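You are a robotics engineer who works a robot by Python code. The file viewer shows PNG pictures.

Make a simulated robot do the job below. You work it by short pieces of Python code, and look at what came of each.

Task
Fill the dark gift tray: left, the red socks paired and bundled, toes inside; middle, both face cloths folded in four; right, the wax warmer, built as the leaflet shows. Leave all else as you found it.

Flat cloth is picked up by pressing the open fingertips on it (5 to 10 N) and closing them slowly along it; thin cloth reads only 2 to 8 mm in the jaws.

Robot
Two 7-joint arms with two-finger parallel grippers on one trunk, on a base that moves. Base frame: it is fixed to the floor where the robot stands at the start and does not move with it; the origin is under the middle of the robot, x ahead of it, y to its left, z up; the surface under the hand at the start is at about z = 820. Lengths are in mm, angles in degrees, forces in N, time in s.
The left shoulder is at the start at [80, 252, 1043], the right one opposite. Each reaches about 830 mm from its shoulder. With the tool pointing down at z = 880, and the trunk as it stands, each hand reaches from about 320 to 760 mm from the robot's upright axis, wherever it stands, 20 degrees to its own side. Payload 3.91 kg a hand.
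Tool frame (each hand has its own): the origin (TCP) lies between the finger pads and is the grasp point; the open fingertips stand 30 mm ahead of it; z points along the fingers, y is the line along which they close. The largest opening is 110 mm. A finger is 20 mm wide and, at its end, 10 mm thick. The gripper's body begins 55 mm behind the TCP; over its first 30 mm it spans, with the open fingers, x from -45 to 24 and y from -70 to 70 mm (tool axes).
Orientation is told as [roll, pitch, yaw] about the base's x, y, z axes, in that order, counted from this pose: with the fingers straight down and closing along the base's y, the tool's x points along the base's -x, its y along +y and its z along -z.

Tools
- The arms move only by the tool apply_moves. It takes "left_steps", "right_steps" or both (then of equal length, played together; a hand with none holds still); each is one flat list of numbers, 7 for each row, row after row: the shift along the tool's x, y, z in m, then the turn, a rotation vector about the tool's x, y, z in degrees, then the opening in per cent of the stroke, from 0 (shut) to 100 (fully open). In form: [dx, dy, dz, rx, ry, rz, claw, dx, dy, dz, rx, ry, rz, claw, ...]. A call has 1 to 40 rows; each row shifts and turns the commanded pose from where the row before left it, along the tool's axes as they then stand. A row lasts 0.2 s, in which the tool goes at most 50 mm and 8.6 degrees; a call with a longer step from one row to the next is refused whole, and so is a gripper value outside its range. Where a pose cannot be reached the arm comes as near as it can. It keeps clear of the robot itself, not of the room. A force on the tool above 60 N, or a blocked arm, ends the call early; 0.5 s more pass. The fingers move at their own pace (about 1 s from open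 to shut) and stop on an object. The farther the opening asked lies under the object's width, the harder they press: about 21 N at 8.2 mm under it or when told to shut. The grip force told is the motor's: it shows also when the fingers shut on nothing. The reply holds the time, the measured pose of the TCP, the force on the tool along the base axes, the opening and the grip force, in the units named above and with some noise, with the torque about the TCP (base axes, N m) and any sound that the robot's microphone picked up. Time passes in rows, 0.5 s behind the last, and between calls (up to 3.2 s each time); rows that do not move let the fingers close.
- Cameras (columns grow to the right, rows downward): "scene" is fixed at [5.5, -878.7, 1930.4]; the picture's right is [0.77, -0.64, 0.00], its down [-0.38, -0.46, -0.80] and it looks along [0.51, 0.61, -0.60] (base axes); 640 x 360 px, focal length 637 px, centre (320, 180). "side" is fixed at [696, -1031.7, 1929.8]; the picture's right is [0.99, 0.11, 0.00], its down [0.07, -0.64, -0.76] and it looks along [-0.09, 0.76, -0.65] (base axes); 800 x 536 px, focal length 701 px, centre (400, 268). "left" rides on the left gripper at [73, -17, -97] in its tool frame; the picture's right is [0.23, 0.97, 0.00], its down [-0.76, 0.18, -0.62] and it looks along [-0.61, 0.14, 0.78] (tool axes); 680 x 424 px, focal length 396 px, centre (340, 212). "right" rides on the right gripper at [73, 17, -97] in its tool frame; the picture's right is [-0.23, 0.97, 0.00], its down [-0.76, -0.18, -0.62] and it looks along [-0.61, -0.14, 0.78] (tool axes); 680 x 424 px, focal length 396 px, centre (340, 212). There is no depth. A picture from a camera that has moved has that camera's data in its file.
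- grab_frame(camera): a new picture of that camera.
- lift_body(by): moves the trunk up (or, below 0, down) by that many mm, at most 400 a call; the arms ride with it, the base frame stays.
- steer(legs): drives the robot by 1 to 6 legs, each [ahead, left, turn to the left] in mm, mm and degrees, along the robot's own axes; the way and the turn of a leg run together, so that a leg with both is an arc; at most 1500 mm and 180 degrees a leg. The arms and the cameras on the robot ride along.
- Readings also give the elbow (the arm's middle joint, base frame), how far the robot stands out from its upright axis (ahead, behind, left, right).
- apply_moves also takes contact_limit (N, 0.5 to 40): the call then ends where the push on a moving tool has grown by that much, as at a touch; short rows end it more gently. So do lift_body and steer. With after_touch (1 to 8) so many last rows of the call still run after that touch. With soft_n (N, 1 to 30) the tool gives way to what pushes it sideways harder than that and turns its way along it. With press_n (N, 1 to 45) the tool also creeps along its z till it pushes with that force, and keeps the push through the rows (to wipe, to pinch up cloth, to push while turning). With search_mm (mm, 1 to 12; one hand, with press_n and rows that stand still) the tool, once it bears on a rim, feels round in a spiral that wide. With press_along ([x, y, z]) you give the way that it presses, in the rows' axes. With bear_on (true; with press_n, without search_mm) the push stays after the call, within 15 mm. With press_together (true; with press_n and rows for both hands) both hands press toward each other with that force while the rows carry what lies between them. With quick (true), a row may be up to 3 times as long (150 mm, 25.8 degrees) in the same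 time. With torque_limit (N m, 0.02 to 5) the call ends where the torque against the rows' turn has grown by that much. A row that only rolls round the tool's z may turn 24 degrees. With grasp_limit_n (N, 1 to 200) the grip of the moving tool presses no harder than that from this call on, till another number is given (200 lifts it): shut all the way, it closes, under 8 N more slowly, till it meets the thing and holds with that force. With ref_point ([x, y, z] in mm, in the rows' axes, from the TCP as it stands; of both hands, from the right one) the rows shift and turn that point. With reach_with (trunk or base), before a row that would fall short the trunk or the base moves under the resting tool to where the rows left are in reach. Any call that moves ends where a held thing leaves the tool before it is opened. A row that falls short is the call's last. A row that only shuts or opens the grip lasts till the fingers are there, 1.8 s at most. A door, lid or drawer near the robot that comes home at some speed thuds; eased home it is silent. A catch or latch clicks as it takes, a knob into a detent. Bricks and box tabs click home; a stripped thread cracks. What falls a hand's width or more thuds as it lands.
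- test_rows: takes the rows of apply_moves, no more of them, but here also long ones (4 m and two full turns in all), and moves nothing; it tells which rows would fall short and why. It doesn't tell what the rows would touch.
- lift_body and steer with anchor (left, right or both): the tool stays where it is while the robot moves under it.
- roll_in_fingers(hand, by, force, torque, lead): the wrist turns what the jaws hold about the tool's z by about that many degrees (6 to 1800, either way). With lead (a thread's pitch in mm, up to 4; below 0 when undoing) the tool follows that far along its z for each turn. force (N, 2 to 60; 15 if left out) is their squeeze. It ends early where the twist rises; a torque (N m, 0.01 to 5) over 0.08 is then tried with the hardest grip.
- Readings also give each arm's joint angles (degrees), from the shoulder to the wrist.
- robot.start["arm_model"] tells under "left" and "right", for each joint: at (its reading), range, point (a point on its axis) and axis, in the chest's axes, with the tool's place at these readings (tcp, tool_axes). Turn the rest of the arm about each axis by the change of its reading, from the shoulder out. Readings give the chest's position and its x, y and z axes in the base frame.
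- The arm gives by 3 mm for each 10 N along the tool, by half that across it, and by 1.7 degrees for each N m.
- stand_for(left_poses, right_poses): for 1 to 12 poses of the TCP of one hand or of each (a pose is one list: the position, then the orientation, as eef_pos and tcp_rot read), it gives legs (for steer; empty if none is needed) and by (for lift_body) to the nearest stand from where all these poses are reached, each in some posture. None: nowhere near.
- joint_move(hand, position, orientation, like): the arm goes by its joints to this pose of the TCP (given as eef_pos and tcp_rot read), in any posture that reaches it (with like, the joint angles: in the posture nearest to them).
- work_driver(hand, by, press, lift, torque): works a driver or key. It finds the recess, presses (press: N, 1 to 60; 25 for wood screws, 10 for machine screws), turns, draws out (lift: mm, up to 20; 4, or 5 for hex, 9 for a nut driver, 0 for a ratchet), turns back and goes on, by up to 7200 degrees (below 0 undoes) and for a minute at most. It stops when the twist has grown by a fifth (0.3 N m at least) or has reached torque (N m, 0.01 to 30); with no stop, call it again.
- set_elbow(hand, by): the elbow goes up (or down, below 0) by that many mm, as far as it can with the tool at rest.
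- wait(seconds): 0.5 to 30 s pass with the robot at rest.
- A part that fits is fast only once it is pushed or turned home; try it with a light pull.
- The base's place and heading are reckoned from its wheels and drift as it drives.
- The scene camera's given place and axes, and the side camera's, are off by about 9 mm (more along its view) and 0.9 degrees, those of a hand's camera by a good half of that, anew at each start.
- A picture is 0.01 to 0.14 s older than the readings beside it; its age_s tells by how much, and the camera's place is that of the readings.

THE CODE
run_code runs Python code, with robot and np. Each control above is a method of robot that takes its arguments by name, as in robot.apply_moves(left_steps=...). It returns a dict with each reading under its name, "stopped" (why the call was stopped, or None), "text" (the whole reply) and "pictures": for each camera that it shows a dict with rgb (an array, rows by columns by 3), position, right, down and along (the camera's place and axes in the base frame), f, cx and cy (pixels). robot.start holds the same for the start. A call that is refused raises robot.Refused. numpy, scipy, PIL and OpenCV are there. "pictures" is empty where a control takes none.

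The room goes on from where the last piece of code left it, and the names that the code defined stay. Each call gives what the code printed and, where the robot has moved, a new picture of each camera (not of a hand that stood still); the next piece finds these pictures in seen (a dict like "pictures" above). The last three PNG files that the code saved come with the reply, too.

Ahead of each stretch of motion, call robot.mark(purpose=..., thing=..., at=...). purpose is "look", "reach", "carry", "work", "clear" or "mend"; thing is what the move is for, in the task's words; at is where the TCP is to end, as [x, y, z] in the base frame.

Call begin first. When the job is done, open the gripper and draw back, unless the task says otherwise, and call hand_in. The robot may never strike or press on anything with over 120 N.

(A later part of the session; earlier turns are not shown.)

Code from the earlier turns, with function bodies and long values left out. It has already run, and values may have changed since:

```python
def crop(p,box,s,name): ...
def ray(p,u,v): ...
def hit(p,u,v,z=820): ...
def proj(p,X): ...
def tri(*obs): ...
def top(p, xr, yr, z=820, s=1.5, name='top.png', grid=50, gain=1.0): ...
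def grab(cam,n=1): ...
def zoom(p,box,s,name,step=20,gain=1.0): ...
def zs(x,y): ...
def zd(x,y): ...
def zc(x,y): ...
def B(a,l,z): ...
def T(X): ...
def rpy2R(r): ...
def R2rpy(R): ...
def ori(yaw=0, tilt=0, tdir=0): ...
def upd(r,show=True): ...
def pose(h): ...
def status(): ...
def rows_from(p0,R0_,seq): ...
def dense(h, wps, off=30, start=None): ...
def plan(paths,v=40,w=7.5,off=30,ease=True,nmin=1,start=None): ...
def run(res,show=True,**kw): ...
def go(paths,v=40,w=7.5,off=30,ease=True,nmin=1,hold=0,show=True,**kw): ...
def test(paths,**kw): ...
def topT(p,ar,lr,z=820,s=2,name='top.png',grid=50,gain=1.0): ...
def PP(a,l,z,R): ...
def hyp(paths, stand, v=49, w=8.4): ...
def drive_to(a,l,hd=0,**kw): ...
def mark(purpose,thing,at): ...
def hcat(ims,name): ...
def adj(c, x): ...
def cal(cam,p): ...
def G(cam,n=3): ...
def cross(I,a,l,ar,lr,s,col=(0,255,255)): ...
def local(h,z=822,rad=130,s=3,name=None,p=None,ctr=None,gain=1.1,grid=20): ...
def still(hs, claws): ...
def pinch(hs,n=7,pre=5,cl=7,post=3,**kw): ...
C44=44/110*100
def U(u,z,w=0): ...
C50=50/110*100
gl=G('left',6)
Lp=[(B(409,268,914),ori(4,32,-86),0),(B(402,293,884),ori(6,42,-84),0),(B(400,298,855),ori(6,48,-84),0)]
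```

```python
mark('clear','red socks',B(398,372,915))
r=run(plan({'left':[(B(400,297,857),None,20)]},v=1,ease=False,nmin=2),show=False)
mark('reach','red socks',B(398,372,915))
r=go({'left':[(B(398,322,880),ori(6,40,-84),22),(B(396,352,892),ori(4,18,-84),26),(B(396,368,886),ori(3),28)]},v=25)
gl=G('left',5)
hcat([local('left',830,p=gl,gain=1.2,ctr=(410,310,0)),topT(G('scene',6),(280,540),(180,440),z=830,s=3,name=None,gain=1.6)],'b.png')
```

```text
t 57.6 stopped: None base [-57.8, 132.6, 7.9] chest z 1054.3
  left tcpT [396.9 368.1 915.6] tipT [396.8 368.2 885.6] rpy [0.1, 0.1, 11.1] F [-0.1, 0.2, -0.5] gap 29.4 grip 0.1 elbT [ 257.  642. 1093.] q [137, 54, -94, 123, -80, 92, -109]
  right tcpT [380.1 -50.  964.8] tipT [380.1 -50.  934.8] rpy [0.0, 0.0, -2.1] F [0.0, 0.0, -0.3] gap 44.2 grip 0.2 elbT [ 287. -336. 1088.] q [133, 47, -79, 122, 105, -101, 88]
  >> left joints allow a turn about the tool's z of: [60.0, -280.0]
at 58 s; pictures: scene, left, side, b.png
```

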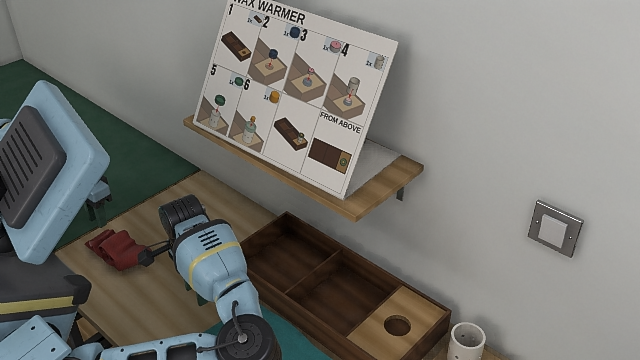

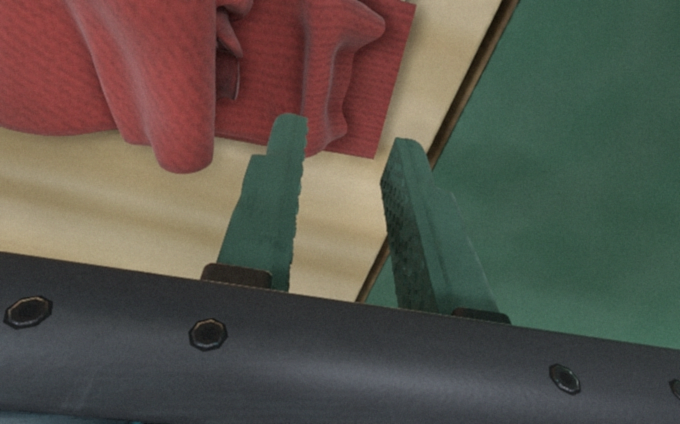

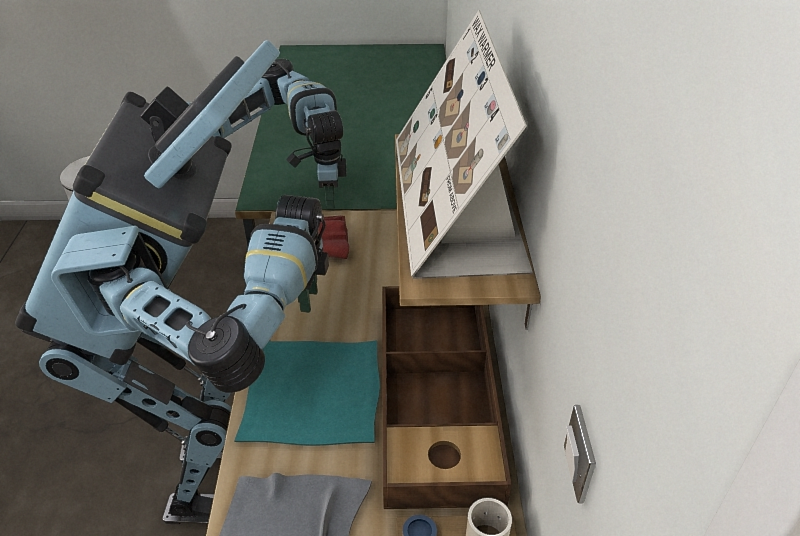

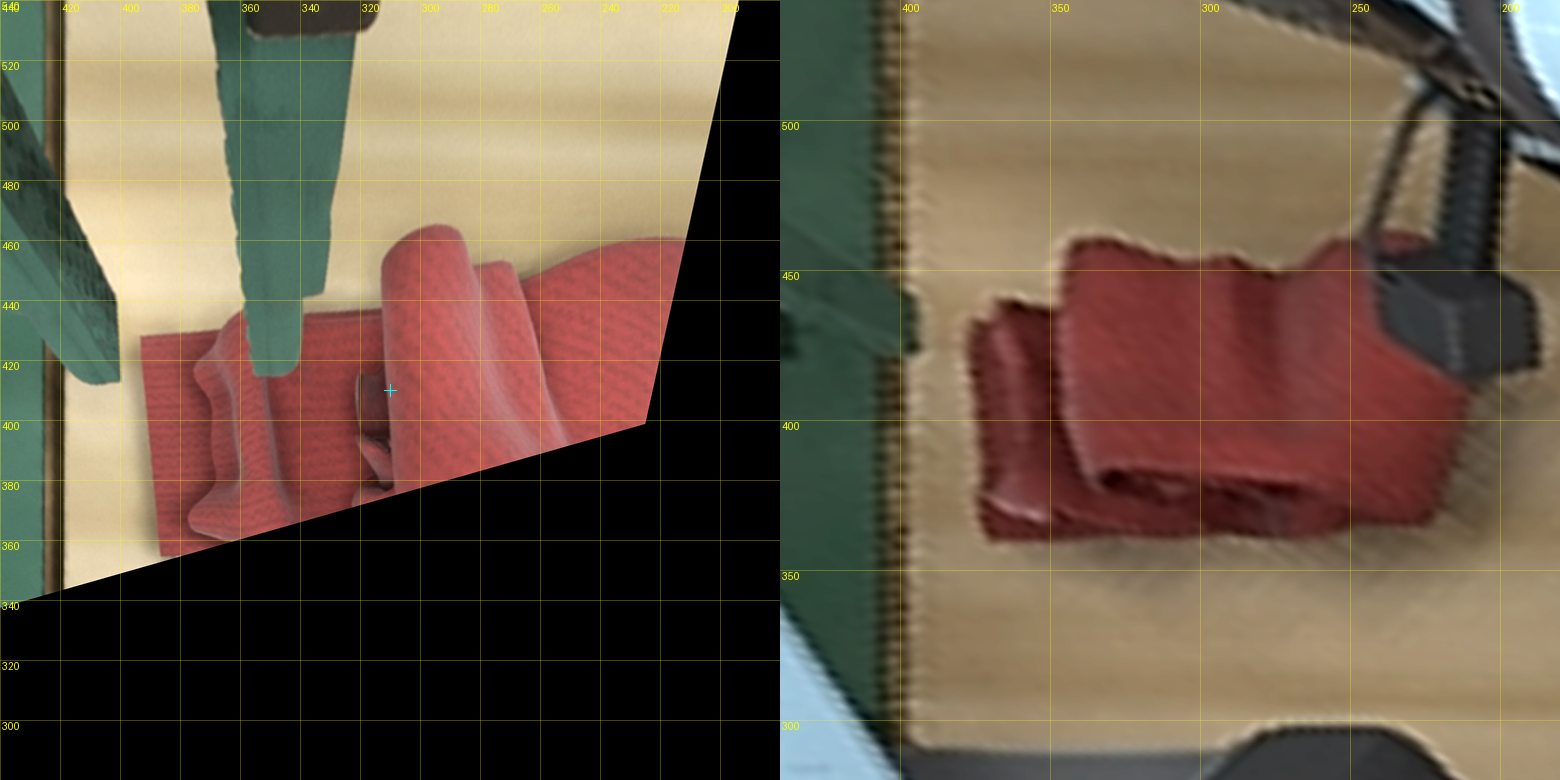

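```python
C28=28/110*100
mark('reach','red socks',B(394,371,858))
r=go({'left':[(B(394,371,834),ori(4,3,-86),C28)]},v=25,show=False)
cs={'left':[C28]*4+[C28*.55,0,0,0]}
r=run(still(['left'],cs),press_n=8)
```

```text
t 61.3 stopped: None base [-57.8, 132.6, 7.9] chest z 1054.4
  left tcpT [393.5 370.4 857.7] tipT [393.6 368.8 827.7] rpy [-3.1, -0.1, 11.8] F [-0.1, -1.9, 7.9] gap 2.2 grip 19.0 elbT [ 249.  654. 1062.] q [130, 57, -96, 125, -87, 84, -109]
  right tcpT [379.9 -50.2 965.6] tipT [380.  -50.1 935.6] rpy [0.1, -0.1, -2.1] F [0.1, -0.2, -0.2] gap 44.2 grip 0.0 elbT [ 287. -336. 1089.] q [133, 47, -79, 122, 105, -101, 88]
  >> left joints allow a turn about the tool's z of: [60.0, -280.0]
at 61 s; pictures: scene, left, side
```

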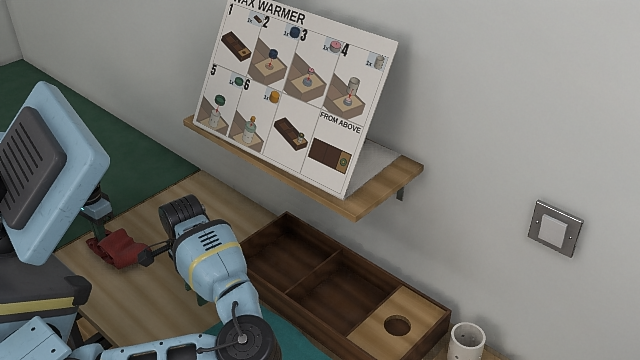

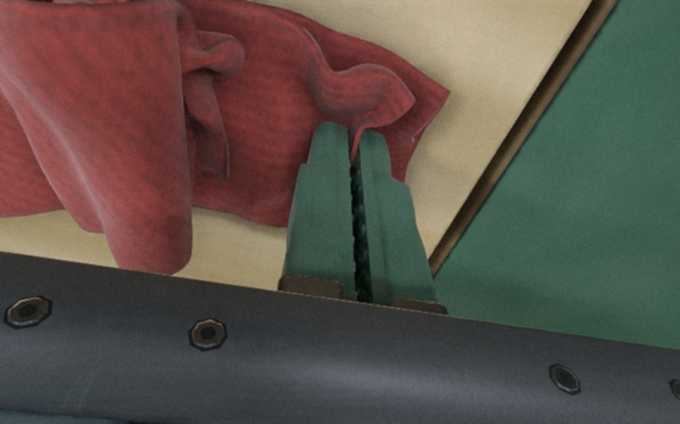

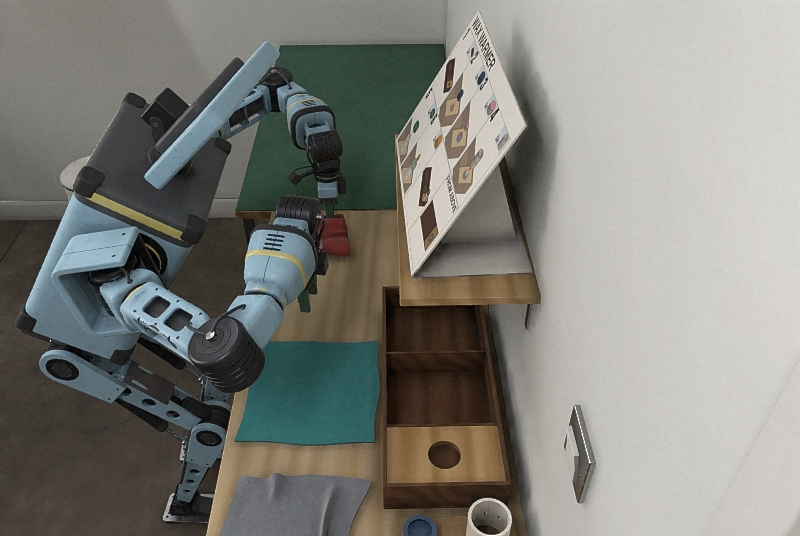

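```python
gl=G('left',6)
hcat([local('left',828,p=gl,gain=1.3,rad=70,s=5,grid=10),zoom(gl,(250,0,480,240),3.4,None,0,1.4)],'b.png')
```

```text
at 61 s; pictures: b.png
```

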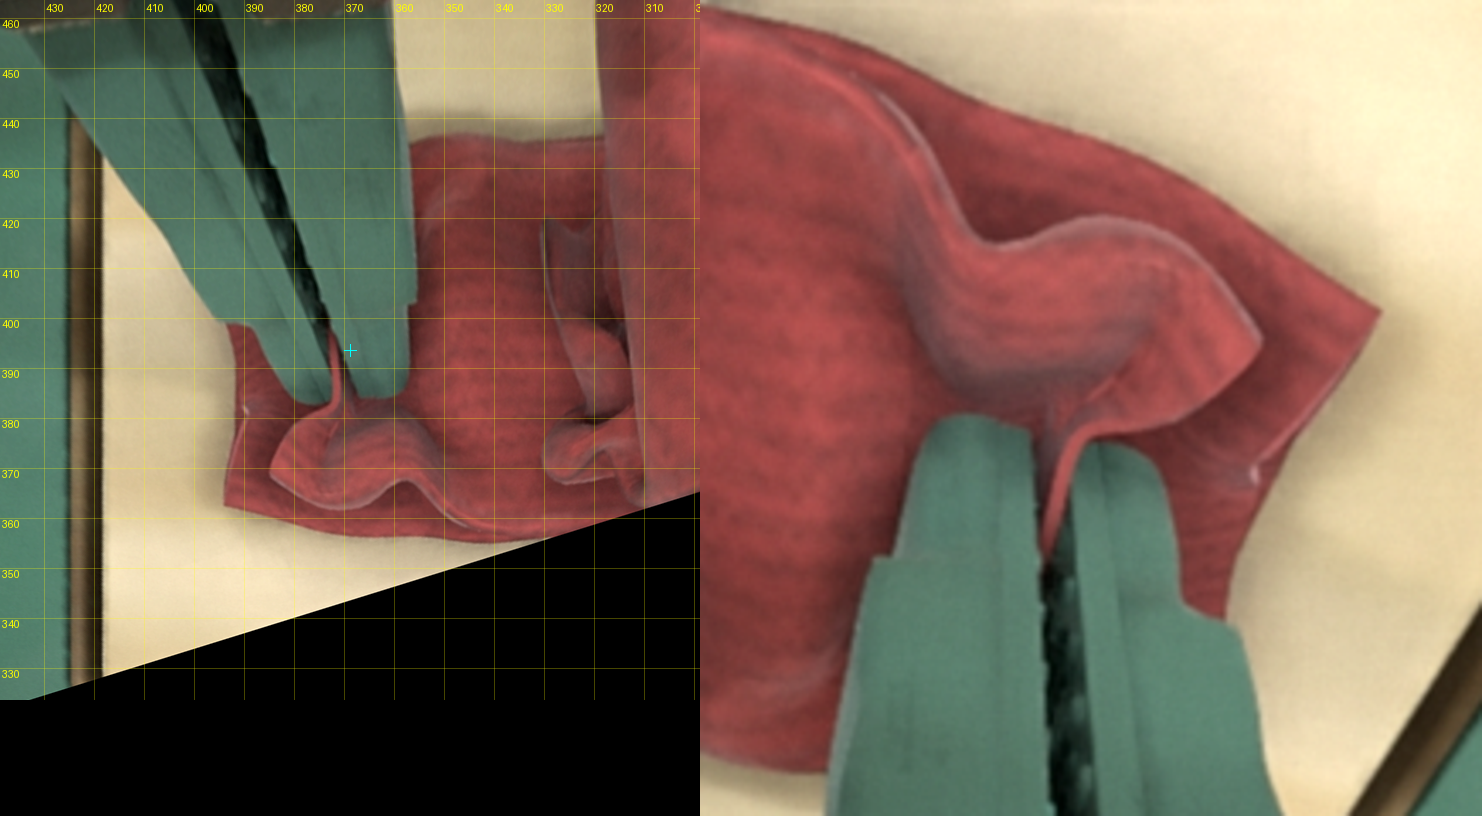

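```python
mark('mend','red socks',B(394,385,864))
r=run(plan({'left':[(B(394,372,836),None,0),(B(394,382,835),None,0),(B(394,386,836),None,16)]},v=7,ease=False),show=False)
mark('reach','red socks',B(410,232,925))
r=go({'left':[(B(396,380,885),ori(3),30),(B(405,310,905),ori(-2),C44),(B(410,232,895),ori(-6,4,84),C50)]},v=32)
gl=G('left',5)
hcat([local('left',838,p=gl,gain=1.2,ctr=(410,290,0)),topT(G('scene',6),(280,540),(160,420),z=830,s=3,name=None,gain=1.6)],'b.png')
```

```text
t 64.6 stopped: None base [-57.8, 132.6, 7.9] chest z 1054.0
  left tcpT [410.5 229.5 924.7] tipT [410.8 231.7 894.8] rpy [4.2, 0.0, 2.2] F [-0.1, -0.5, 0.1] gap 49.0 grip 0.0 elbT [ 343.  517. 1113.] q [137, 28, -93, 111, -79, 93, -103]
  right tcpT [380.3 -49.8 965.5] tipT [380.3 -49.8 935.5] rpy [0.0, -0.1, -2.1] F [-0.1, 0.1, -0.4] gap 44.2 grip 0.0 elbT [ 287. -336. 1089.] q [133, 47, -79, 122, 105, -101, 88]
  >> left joints allow a turn about the tool's z of: [70.0, -290.0]
at 65 s; pictures: scene, left, side, b.png
```

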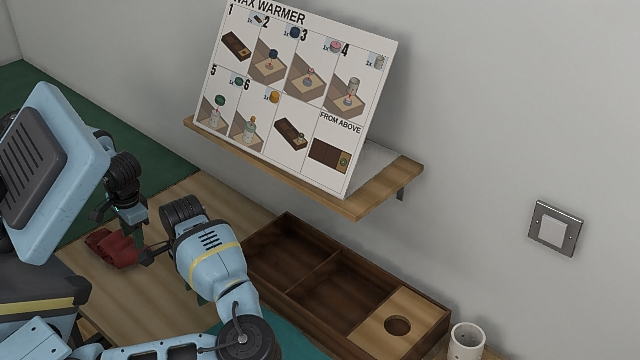

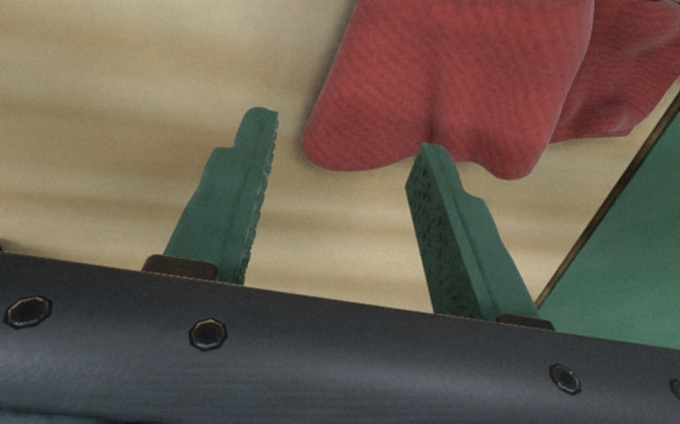

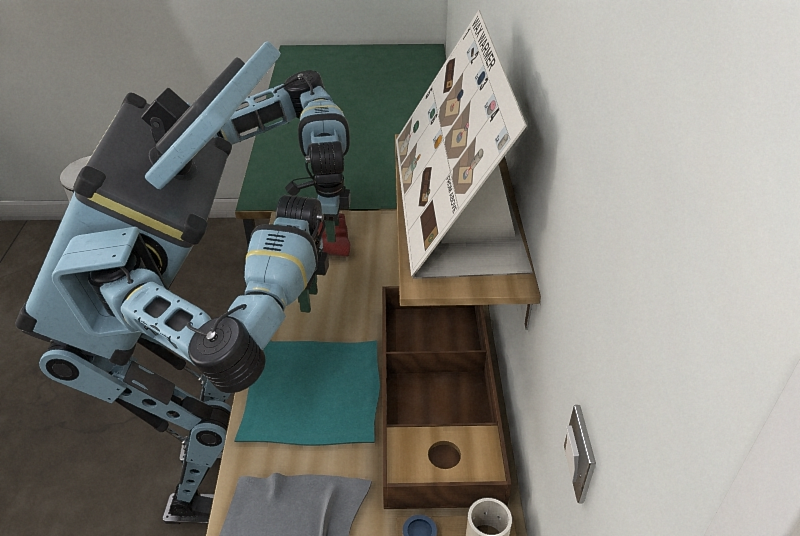

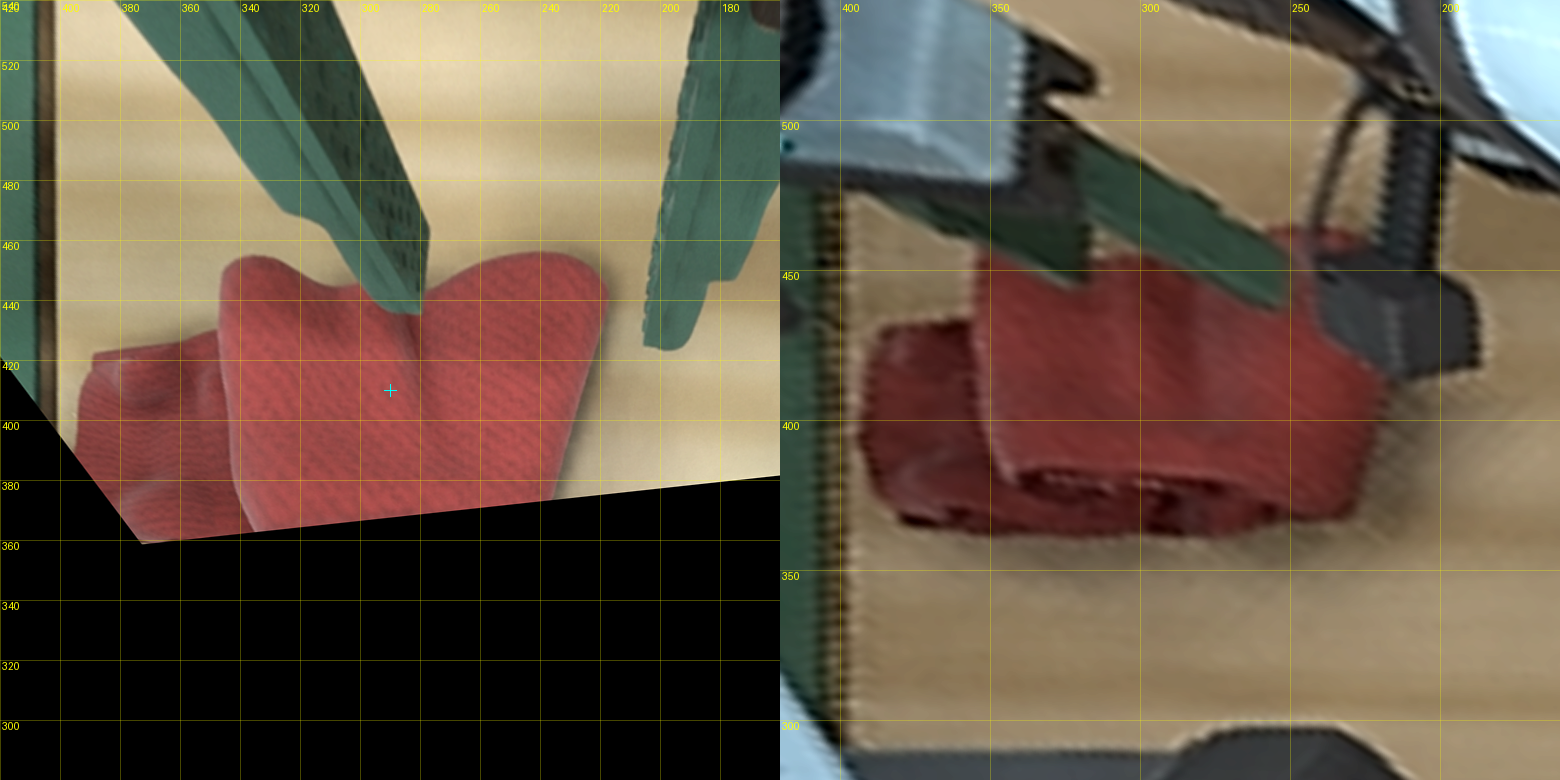

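```python
Rg=ori(-13,7,77)
mark('reach','red socks',B(407,240,860))
r=go({'left':[(B(409,241,860),Rg,C50),(B(408,243,835),Rg,C44)]},v=25,show=False)
cs={'left':[C44]*4+[C44*.7,C44*.4,0,0,0]}
r=run(still(['left'],cs),press_n=7)
```

```text
t 69.0 stopped: None base [-57.8, 132.6, 7.9] chest z 1054.0
  left tcpT [407.9 240.4 861. ] tipT [408.9 244.1 831.2] rpy [7.3, -0.2, -5.0] F [0.5, 1.5, 7.1] gap 8.0 grip 14.0 elbT [ 349.  520. 1080.] q [131, 28, -97, 114, -88, 91, -107]
  right tcpT [380.1 -49.8 965.7] tipT [380.1 -49.8 935.7] rpy [0.0, -0.1, -2.1] F [0.1, 0.2, -0.4] gap 44.2 grip 0.0 elbT [ 287. -336. 1089.] q [133, 47, -79, 122, 105, -101, 88]
  >> left joints allow a turn about the tool's z of: [60.0, -280.0]
at 69 s; pictures: scene, left, side
```

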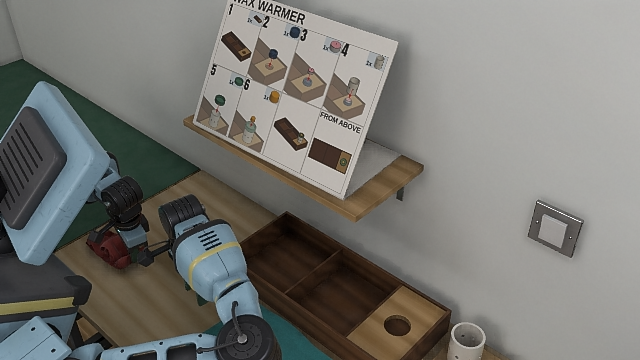

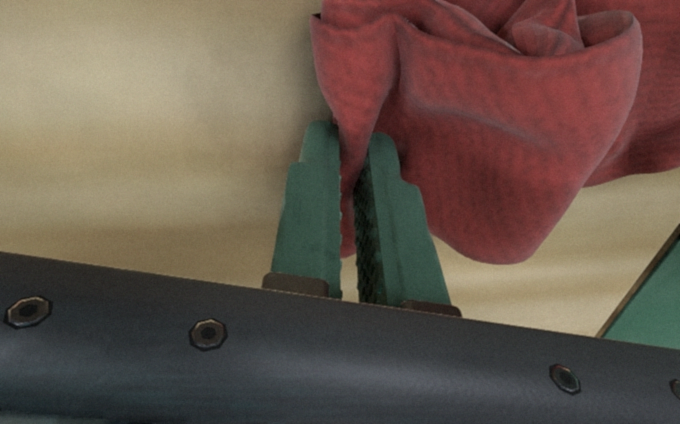

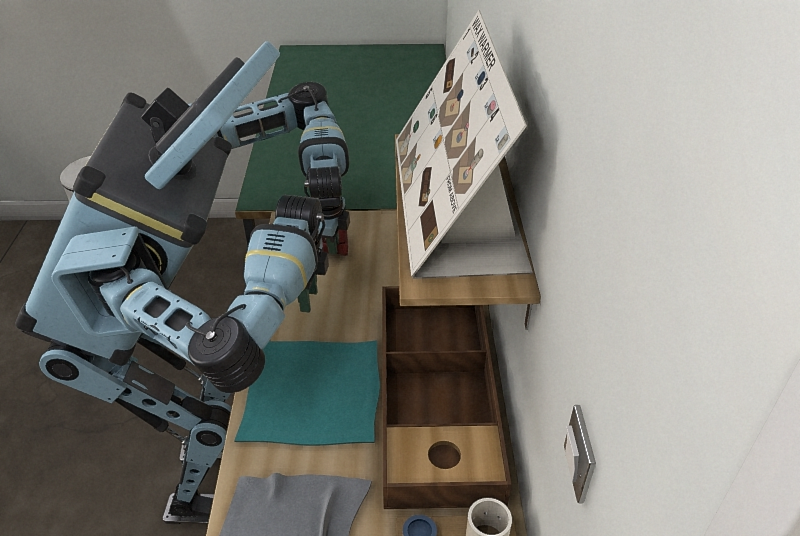

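```python
mark('work','red socks',B(396,395,880))
Lp=[(B(407,254,868),ori(-10,2,77),0),(B(403,280,900),ori(-3,10,-90),0),(B(400,312,912),ori(2,22,-88),0)]
test({'left':Lp+[(B(397,355,893),ori(4,38,-86),0),(B(396,372,860),ori(4,48,-86),0)]})
r=go({'left':Lp},v=16,w=5)
hcat([zoom(G('scene',4),(70,200,190,300),6,None,0,1.6),zoom(G('left',4),(250,0,680,280),2.2,None,0,1.3)],'a.png')
```

```text
every row is in reach
t 71.8 stopped: None base [-57.8, 132.6, 7.9] chest z 1054.0
  left tcpT [399.5 324.3 936. ] tipT [399.6 312.7 908.3] rpy [-22.6, 0.6, 10.0] F [0.1, -0.1, -0.1] gap 7.4 grip 13.4 elbT [ 242.  658. 1062.] q [128, 58, -82, 122, -72, 78, -114]
  right tcpT [380.3 -49.7 965.6] tipT [380.3 -49.7 935.6] rpy [0.0, -0.1, -2.1] F [0.0, 0.2, -0.4] gap 44.2 grip 0.0 elbT [ 287. -336. 1089.] q [133, 47, -79, 122, 105, -101, 88]
  >> left joints allow a turn about the tool's z of: [60.0, -290.0]
at 72 s; pictures: scene, left, side, a.png
```

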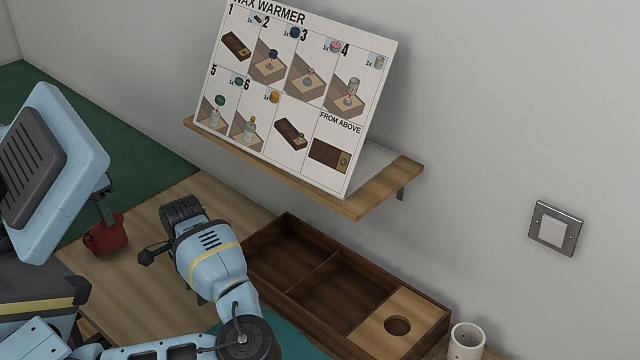

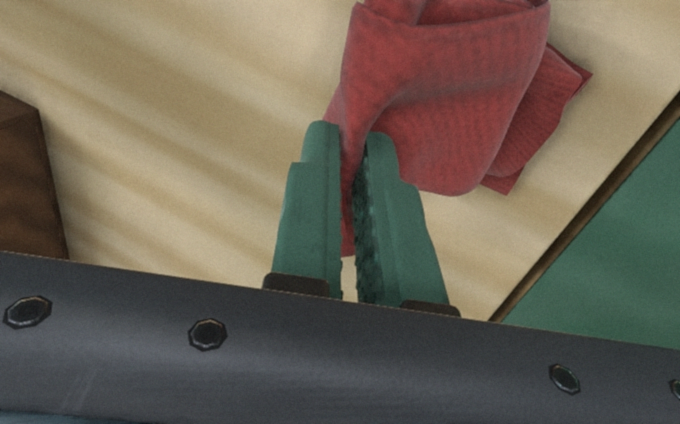

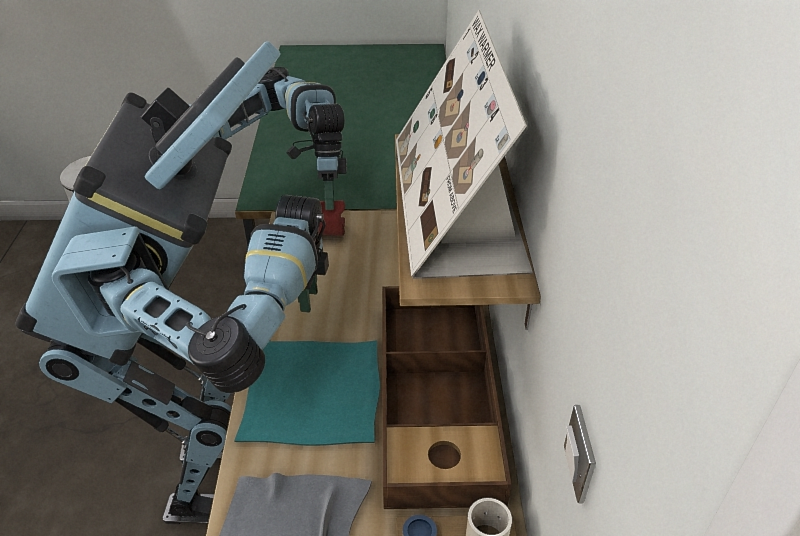

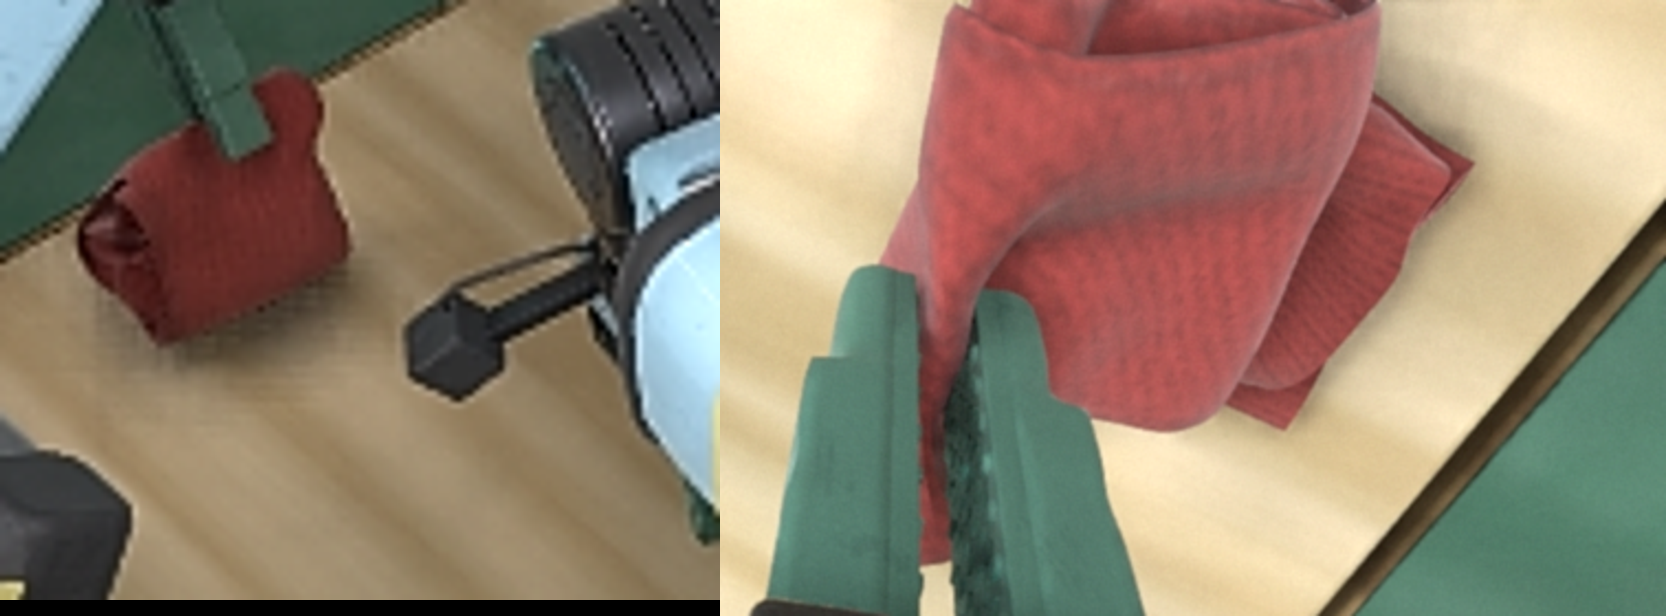

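```python
r=go({'left':[(B(397,355,900),ori(3,38,-87),0),(B(395,381,877),ori(3,46,-87),0),(B(395,386,856),ori(3,50,-87),0)]},v=15,w=5)
hcat([zoom(G('scene',4),(70,200,190,300),6,None,0,1.6),zoom(G('left',4),(150,0,580,280),2.2,None,0,1.3)],'a.png')
zoom(G('side',4),(290,170,380,260),7,'b.png',0,1.6)
```

```text
t 74.1 stopped: None base [-57.8, 132.6, 7.9] chest z 1055.6
  left tcpT [394.5 409.2 875.7] tipT [395.8 386.3 856.3] rpy [-49.7, -0.1, 11.2] F [-0.2, 0.3, 0.6] gap 7.4 grip 12.8 elbT [ 124.  714. 1027.] q [108, 81, -82, 118, -51, 57, -155]
  right tcpT [380.3 -49.8 965.6] tipT [380.3 -49.8 935.6] rpy [0.0, -0.1, -2.1] F [0.2, 0.2, -0.7] gap 44.2 grip 0.1 elbT [ 287. -337. 1090.] q [132, 47, -80, 122, 105, -101, 88]
  >> left joints allow a turn about the tool's z of: [10.0, -330.0]
at 74 s; pictures: scene, left, side, a.png, b.png
```

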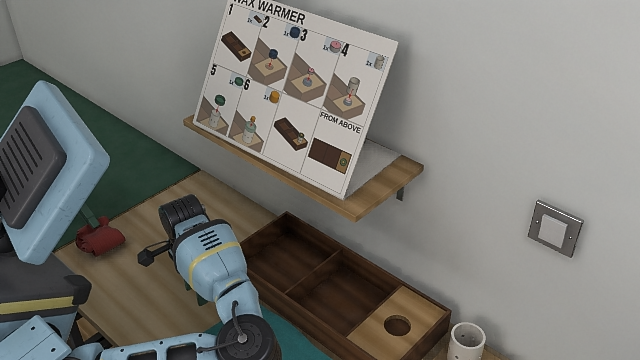

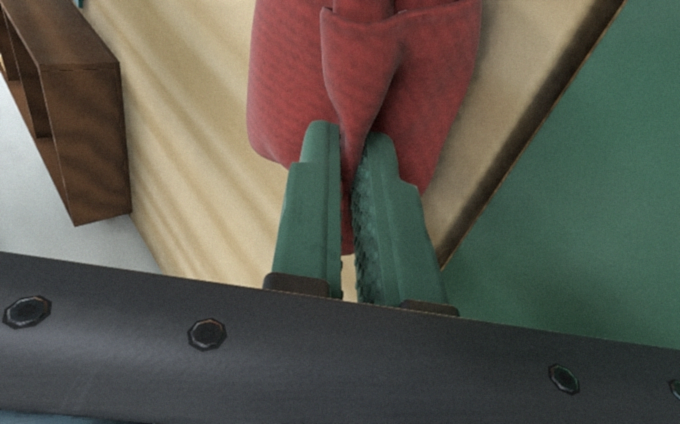

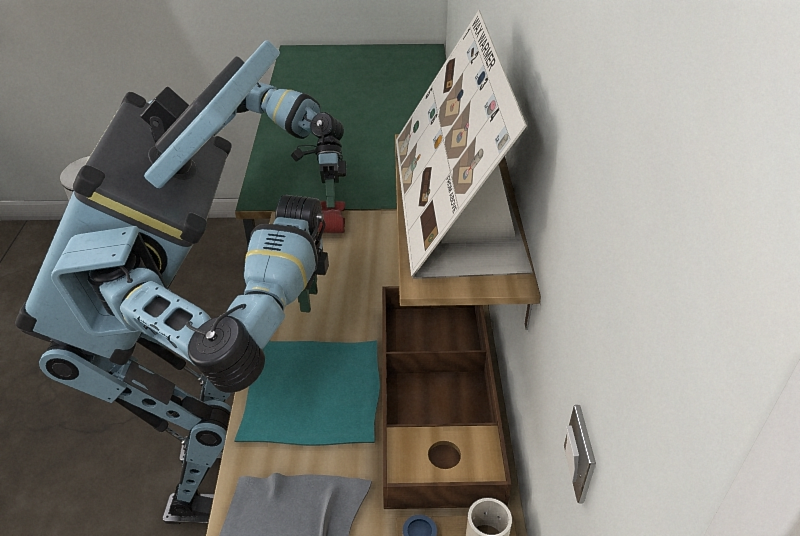

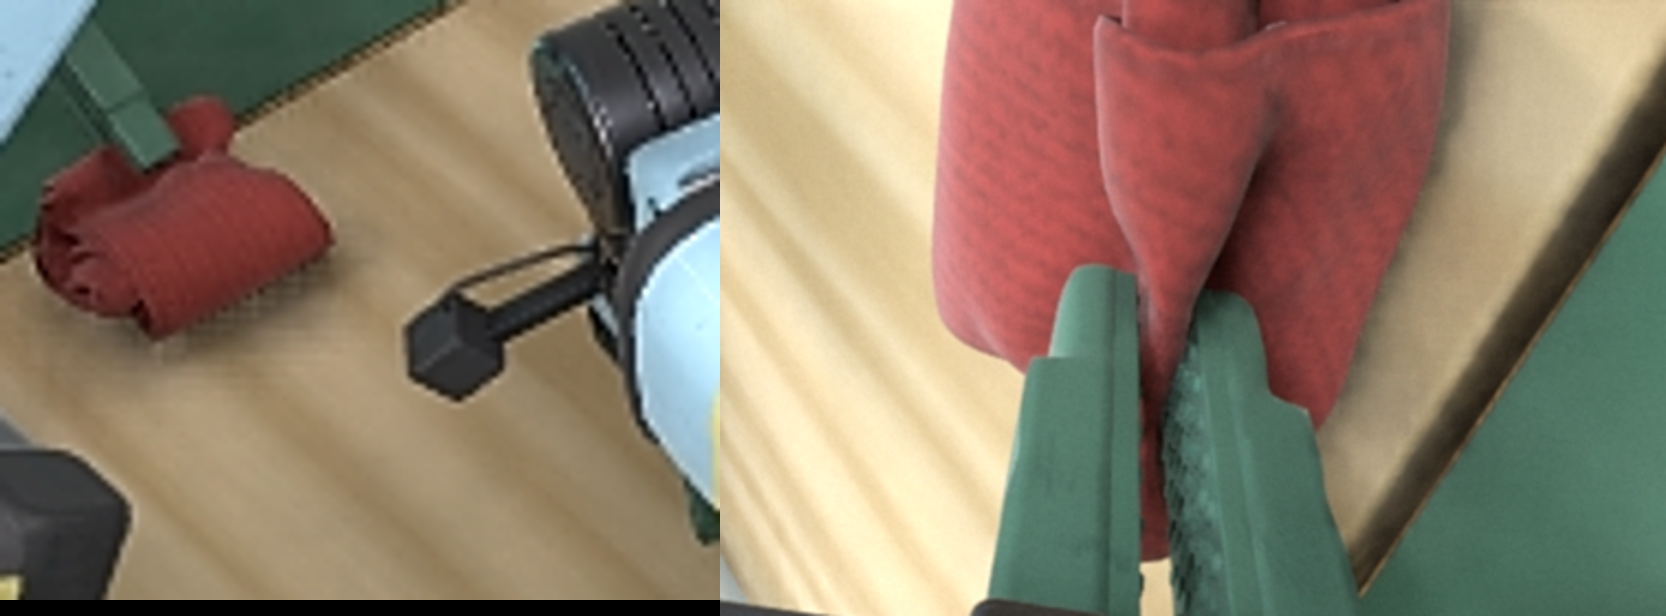

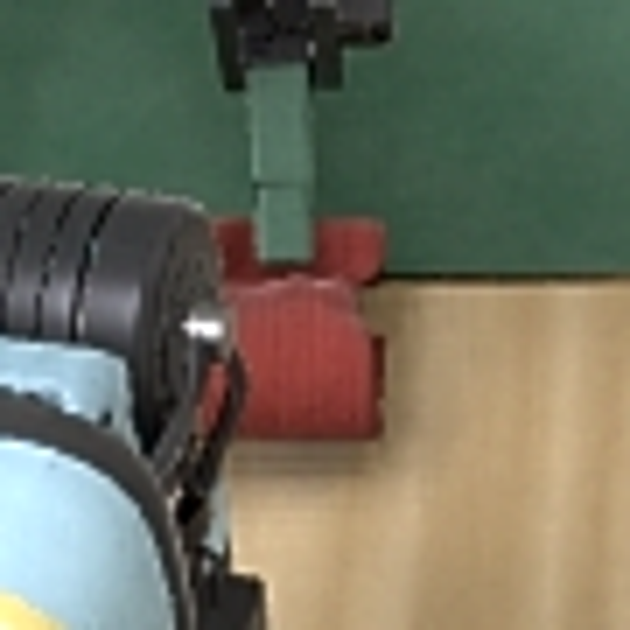

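```python
mark('clear','red socks',B(385,365,930))
r=run(plan({'left':[(B(395,393,851),None,0),(B(395,394,853),None,20)]},v=5,ease=False,nmin=3),show=False)
Lp=[(B(394,416,880),ori(3,42,-87),30),(B(392,395,915),ori(3,20,-45),70),(B(385,362,905),ori(3,25,3),100)]
test({'left':Lp+[(B(398,360,832),ori(3,25,3),100)]})
mark('reach','red socks',B(372,362,932))
r=go({'left':Lp},v=30)
gl=G('left',5)
hcat([local('left',840,p=gl,gain=1.2,ctr=(410,350,0),rad=100,s=4),zoom(G('scene',4),(70,200,190,300),6,None,0,1.6)],'b.png')
```

```text
every row is in reach
t 77.7 stopped: None base [-57.8, 132.6, 7.9] chest z 1056.0
  left tcpT [373.  361.5 932.4] tipT [385.8 362.1 905.2] rpy [0.0, -25.1, 10.8] F [0.3, -0.6, -0.2] gap 110.1 grip 0.1 elbT [ 238.  659. 1072.] q [130, 59, -83, 143, -103, 94, -94]
  right tcpT [380.3 -49.7 965.3] tipT [380.3 -49.7 935.3] rpy [0.0, -0.1, -2.1] F [0.3, 0.4, -0.4] gap 44.2 grip 0.1 elbT [ 287. -337. 1090.] q [132, 47, -80, 122, 104, -101, 88]
  >> left joints allow a turn about the tool's z of: [80.0, -270.0]
at 78 s; pictures: scene, left, side, b.png
```

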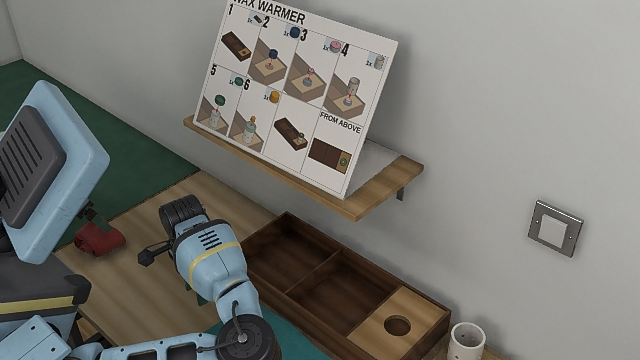

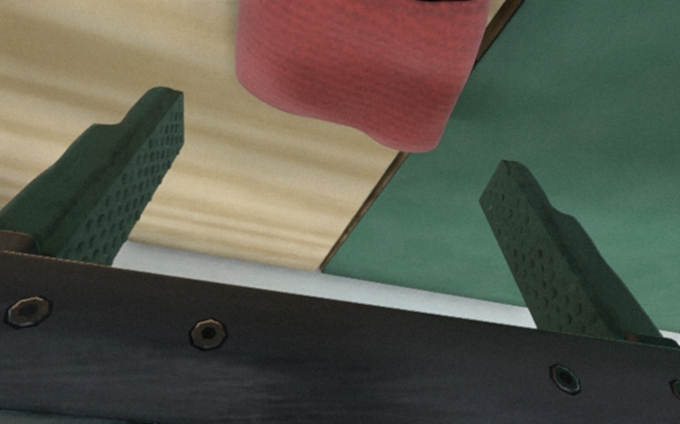

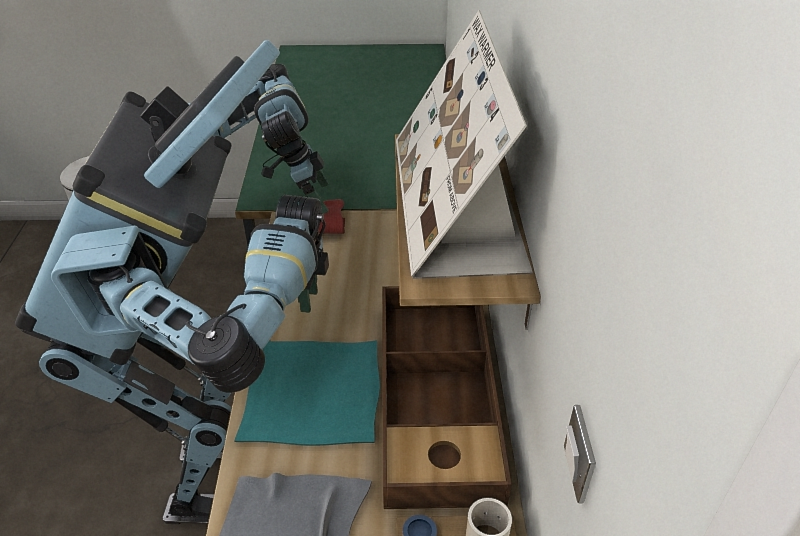

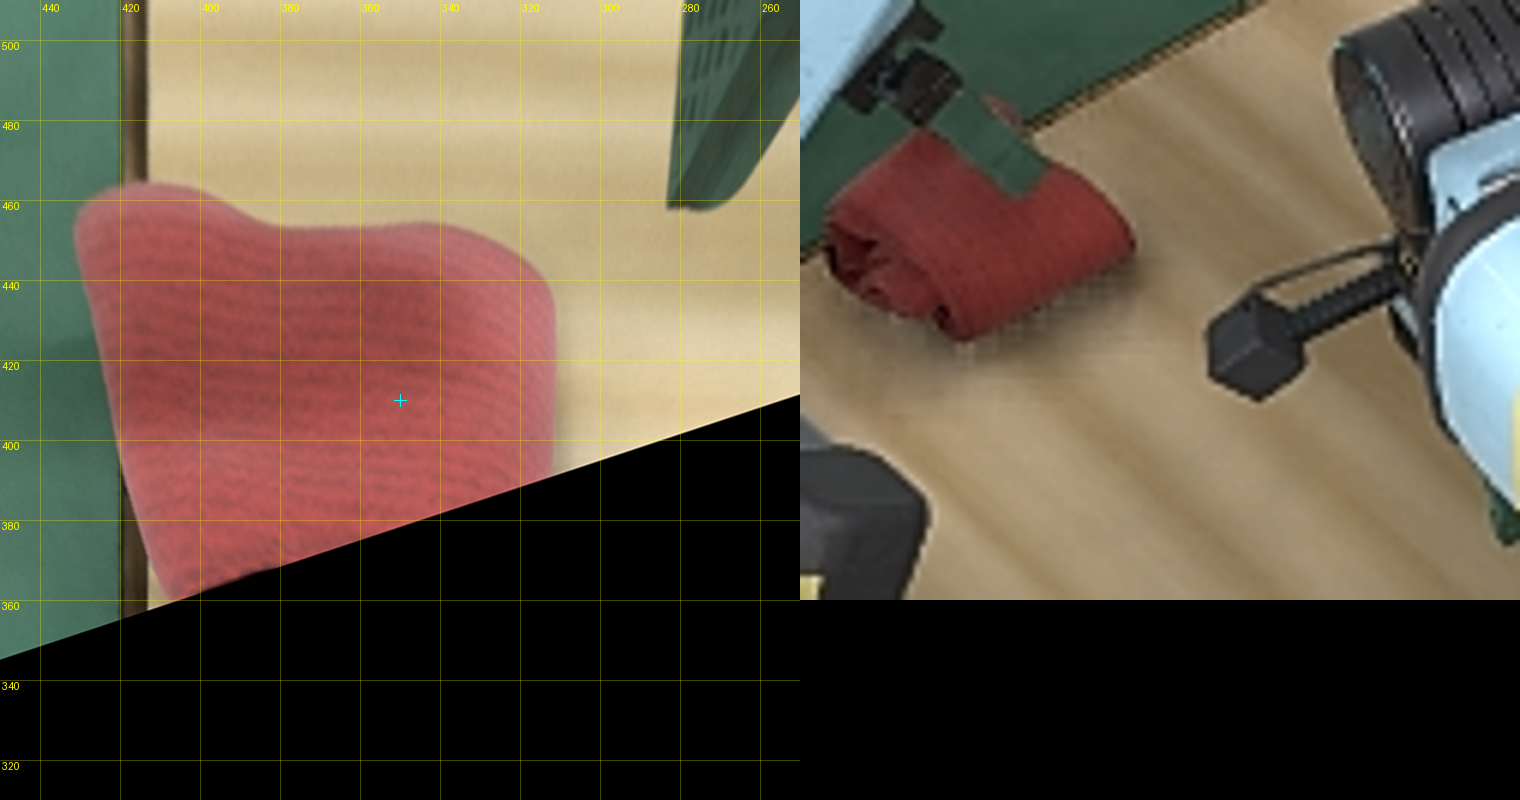

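```python
Rg=ori(3,25,3)
mark('reach','red socks',B(390,362,858))
r=go({'left':[(B(398,362,870),Rg,100),(B(403,362,834),Rg,100)]},v=22,show=False)
r=run(plan({'left':[(B(403,358,833),Rg,80),(B(403,355,831.5),Rg,60),(B(403,353,831.5),Rg,36)]},v=0.8,ease=False,nmin=6),contact_limit=12)
hcat([zoom(G('scene',4),(70,200,190,300),6,None,0,1.6),zoom(G('left',4),(150,0,580,280),2.2,None,0,1.3)],'a.png')
```

```text
t 83.5 stopped: None base [-57.8, 132.6, 7.9] chest z 1056.0
  left tcpT [390.7 352.2 859.3] tipT [403.3 353.  832.1] rpy [0.2, -24.8, 11.1] F [0.2, -0.3, -0.2] gap 38.1 grip 1.3 elbT [ 252.  650. 1032.] q [120, 56, -89, 141, -118, 89, -92]
  right tcpT [380.3 -49.9 965.5] tipT [380.3 -49.9 935.5] rpy [0.0, -0.1, -2.1] F [0.4, 0.4, -0.5] gap 44.2 grip 0.1 elbT [ 287. -337. 1090.] q [132, 47, -80, 122, 105, -101, 88]
  >> left joints allow a turn about the tool's z of: [80.0, -280.0]
at 84 s; pictures: scene, left, side, a.png
```

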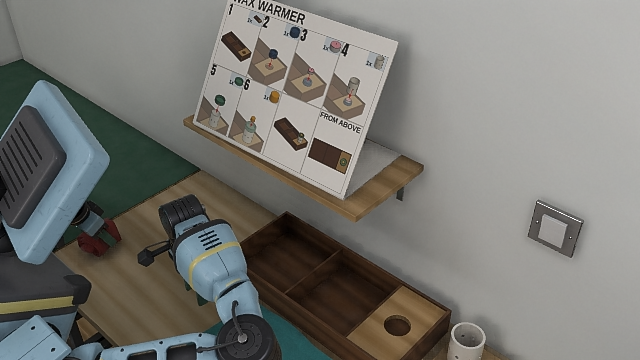

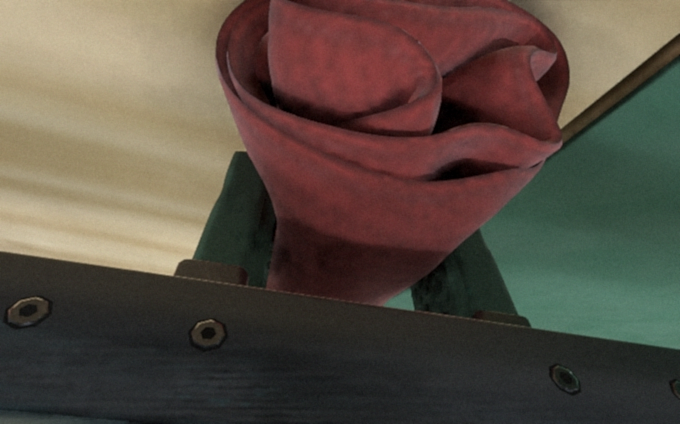

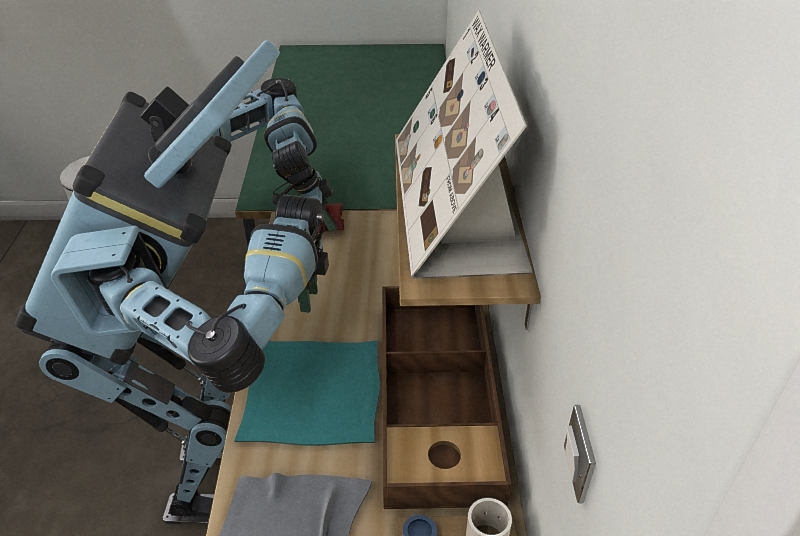

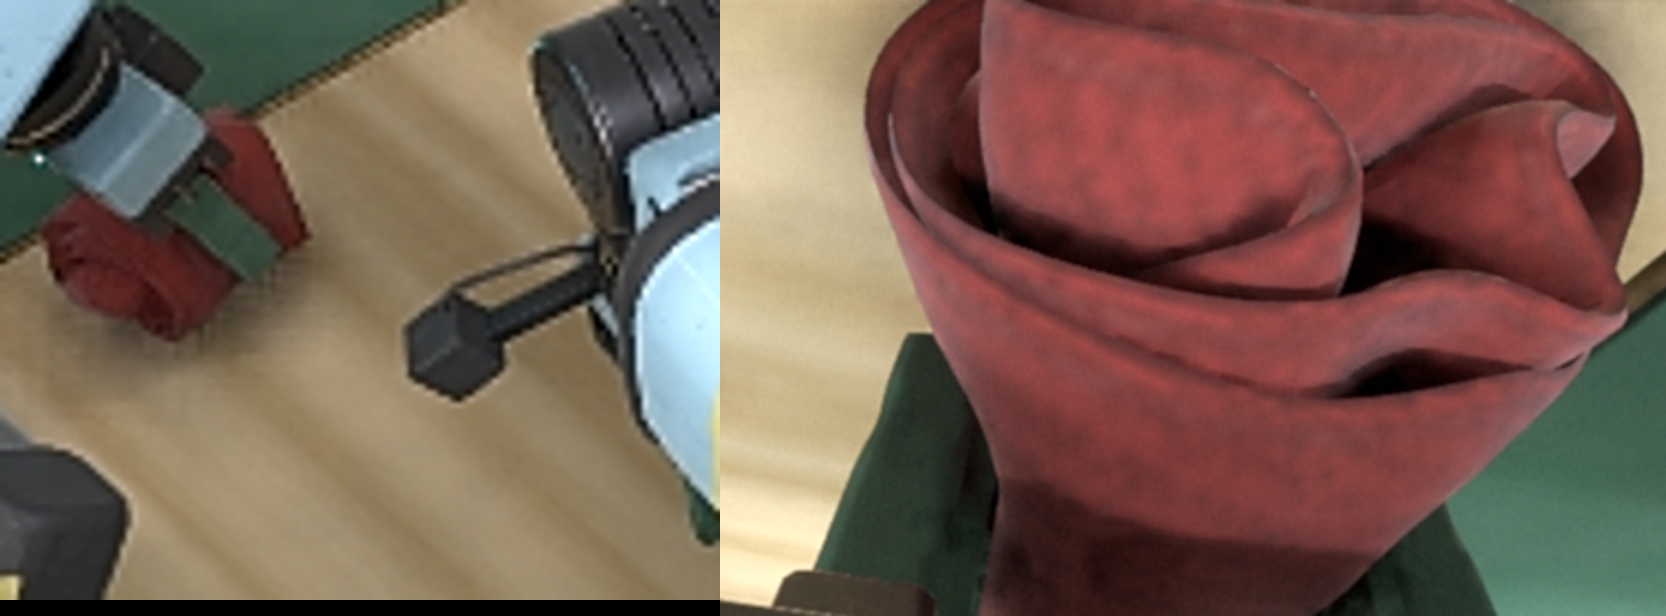

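```python
mark('carry','red socks',B(630,-52,865))
r=run(still(['left'],{'left':[27,27]}),show=False)
r=go({'left':[(B(408,348,870),None,27),(B(440,300,935),ori(0,25,0),27)]},v=25)
hcat([zoom(G('scene',4),(70,160,220,300),5,None,0,1.6),zoom(G('side',4),(280,150,420,290),5,None,0,1.6)],'a.png')
```

```text
t 86.2 stopped: None base [-57.9, 132.6, 7.9] chest z 1055.6
  left tcpT [426.7 299.7 961.8] tipT [439.3 299.7 934.6] rpy [-0.2, -25.0, 8.1] F [0.2, -0.5, -0.2] gap 29.4 grip 3.1 elbT [ 296.  601. 1090.] q [132, 44, -82, 129, -101, 94, -96]
  right tcpT [380.4 -49.9 965.2] tipT [380.4 -49.9 935.2] rpy [0.0, -0.1, -2.1] F [0.0, 0.3, -0.4] gap 44.2 grip 0.1 elbT [ 287. -336. 1089.] q [132, 47, -80, 122, 105, -101, 88]
  >> left joints allow a turn about the tool's z of: [70.0, -270.0]
at 86 s; pictures: scene, left, side, a.png
```

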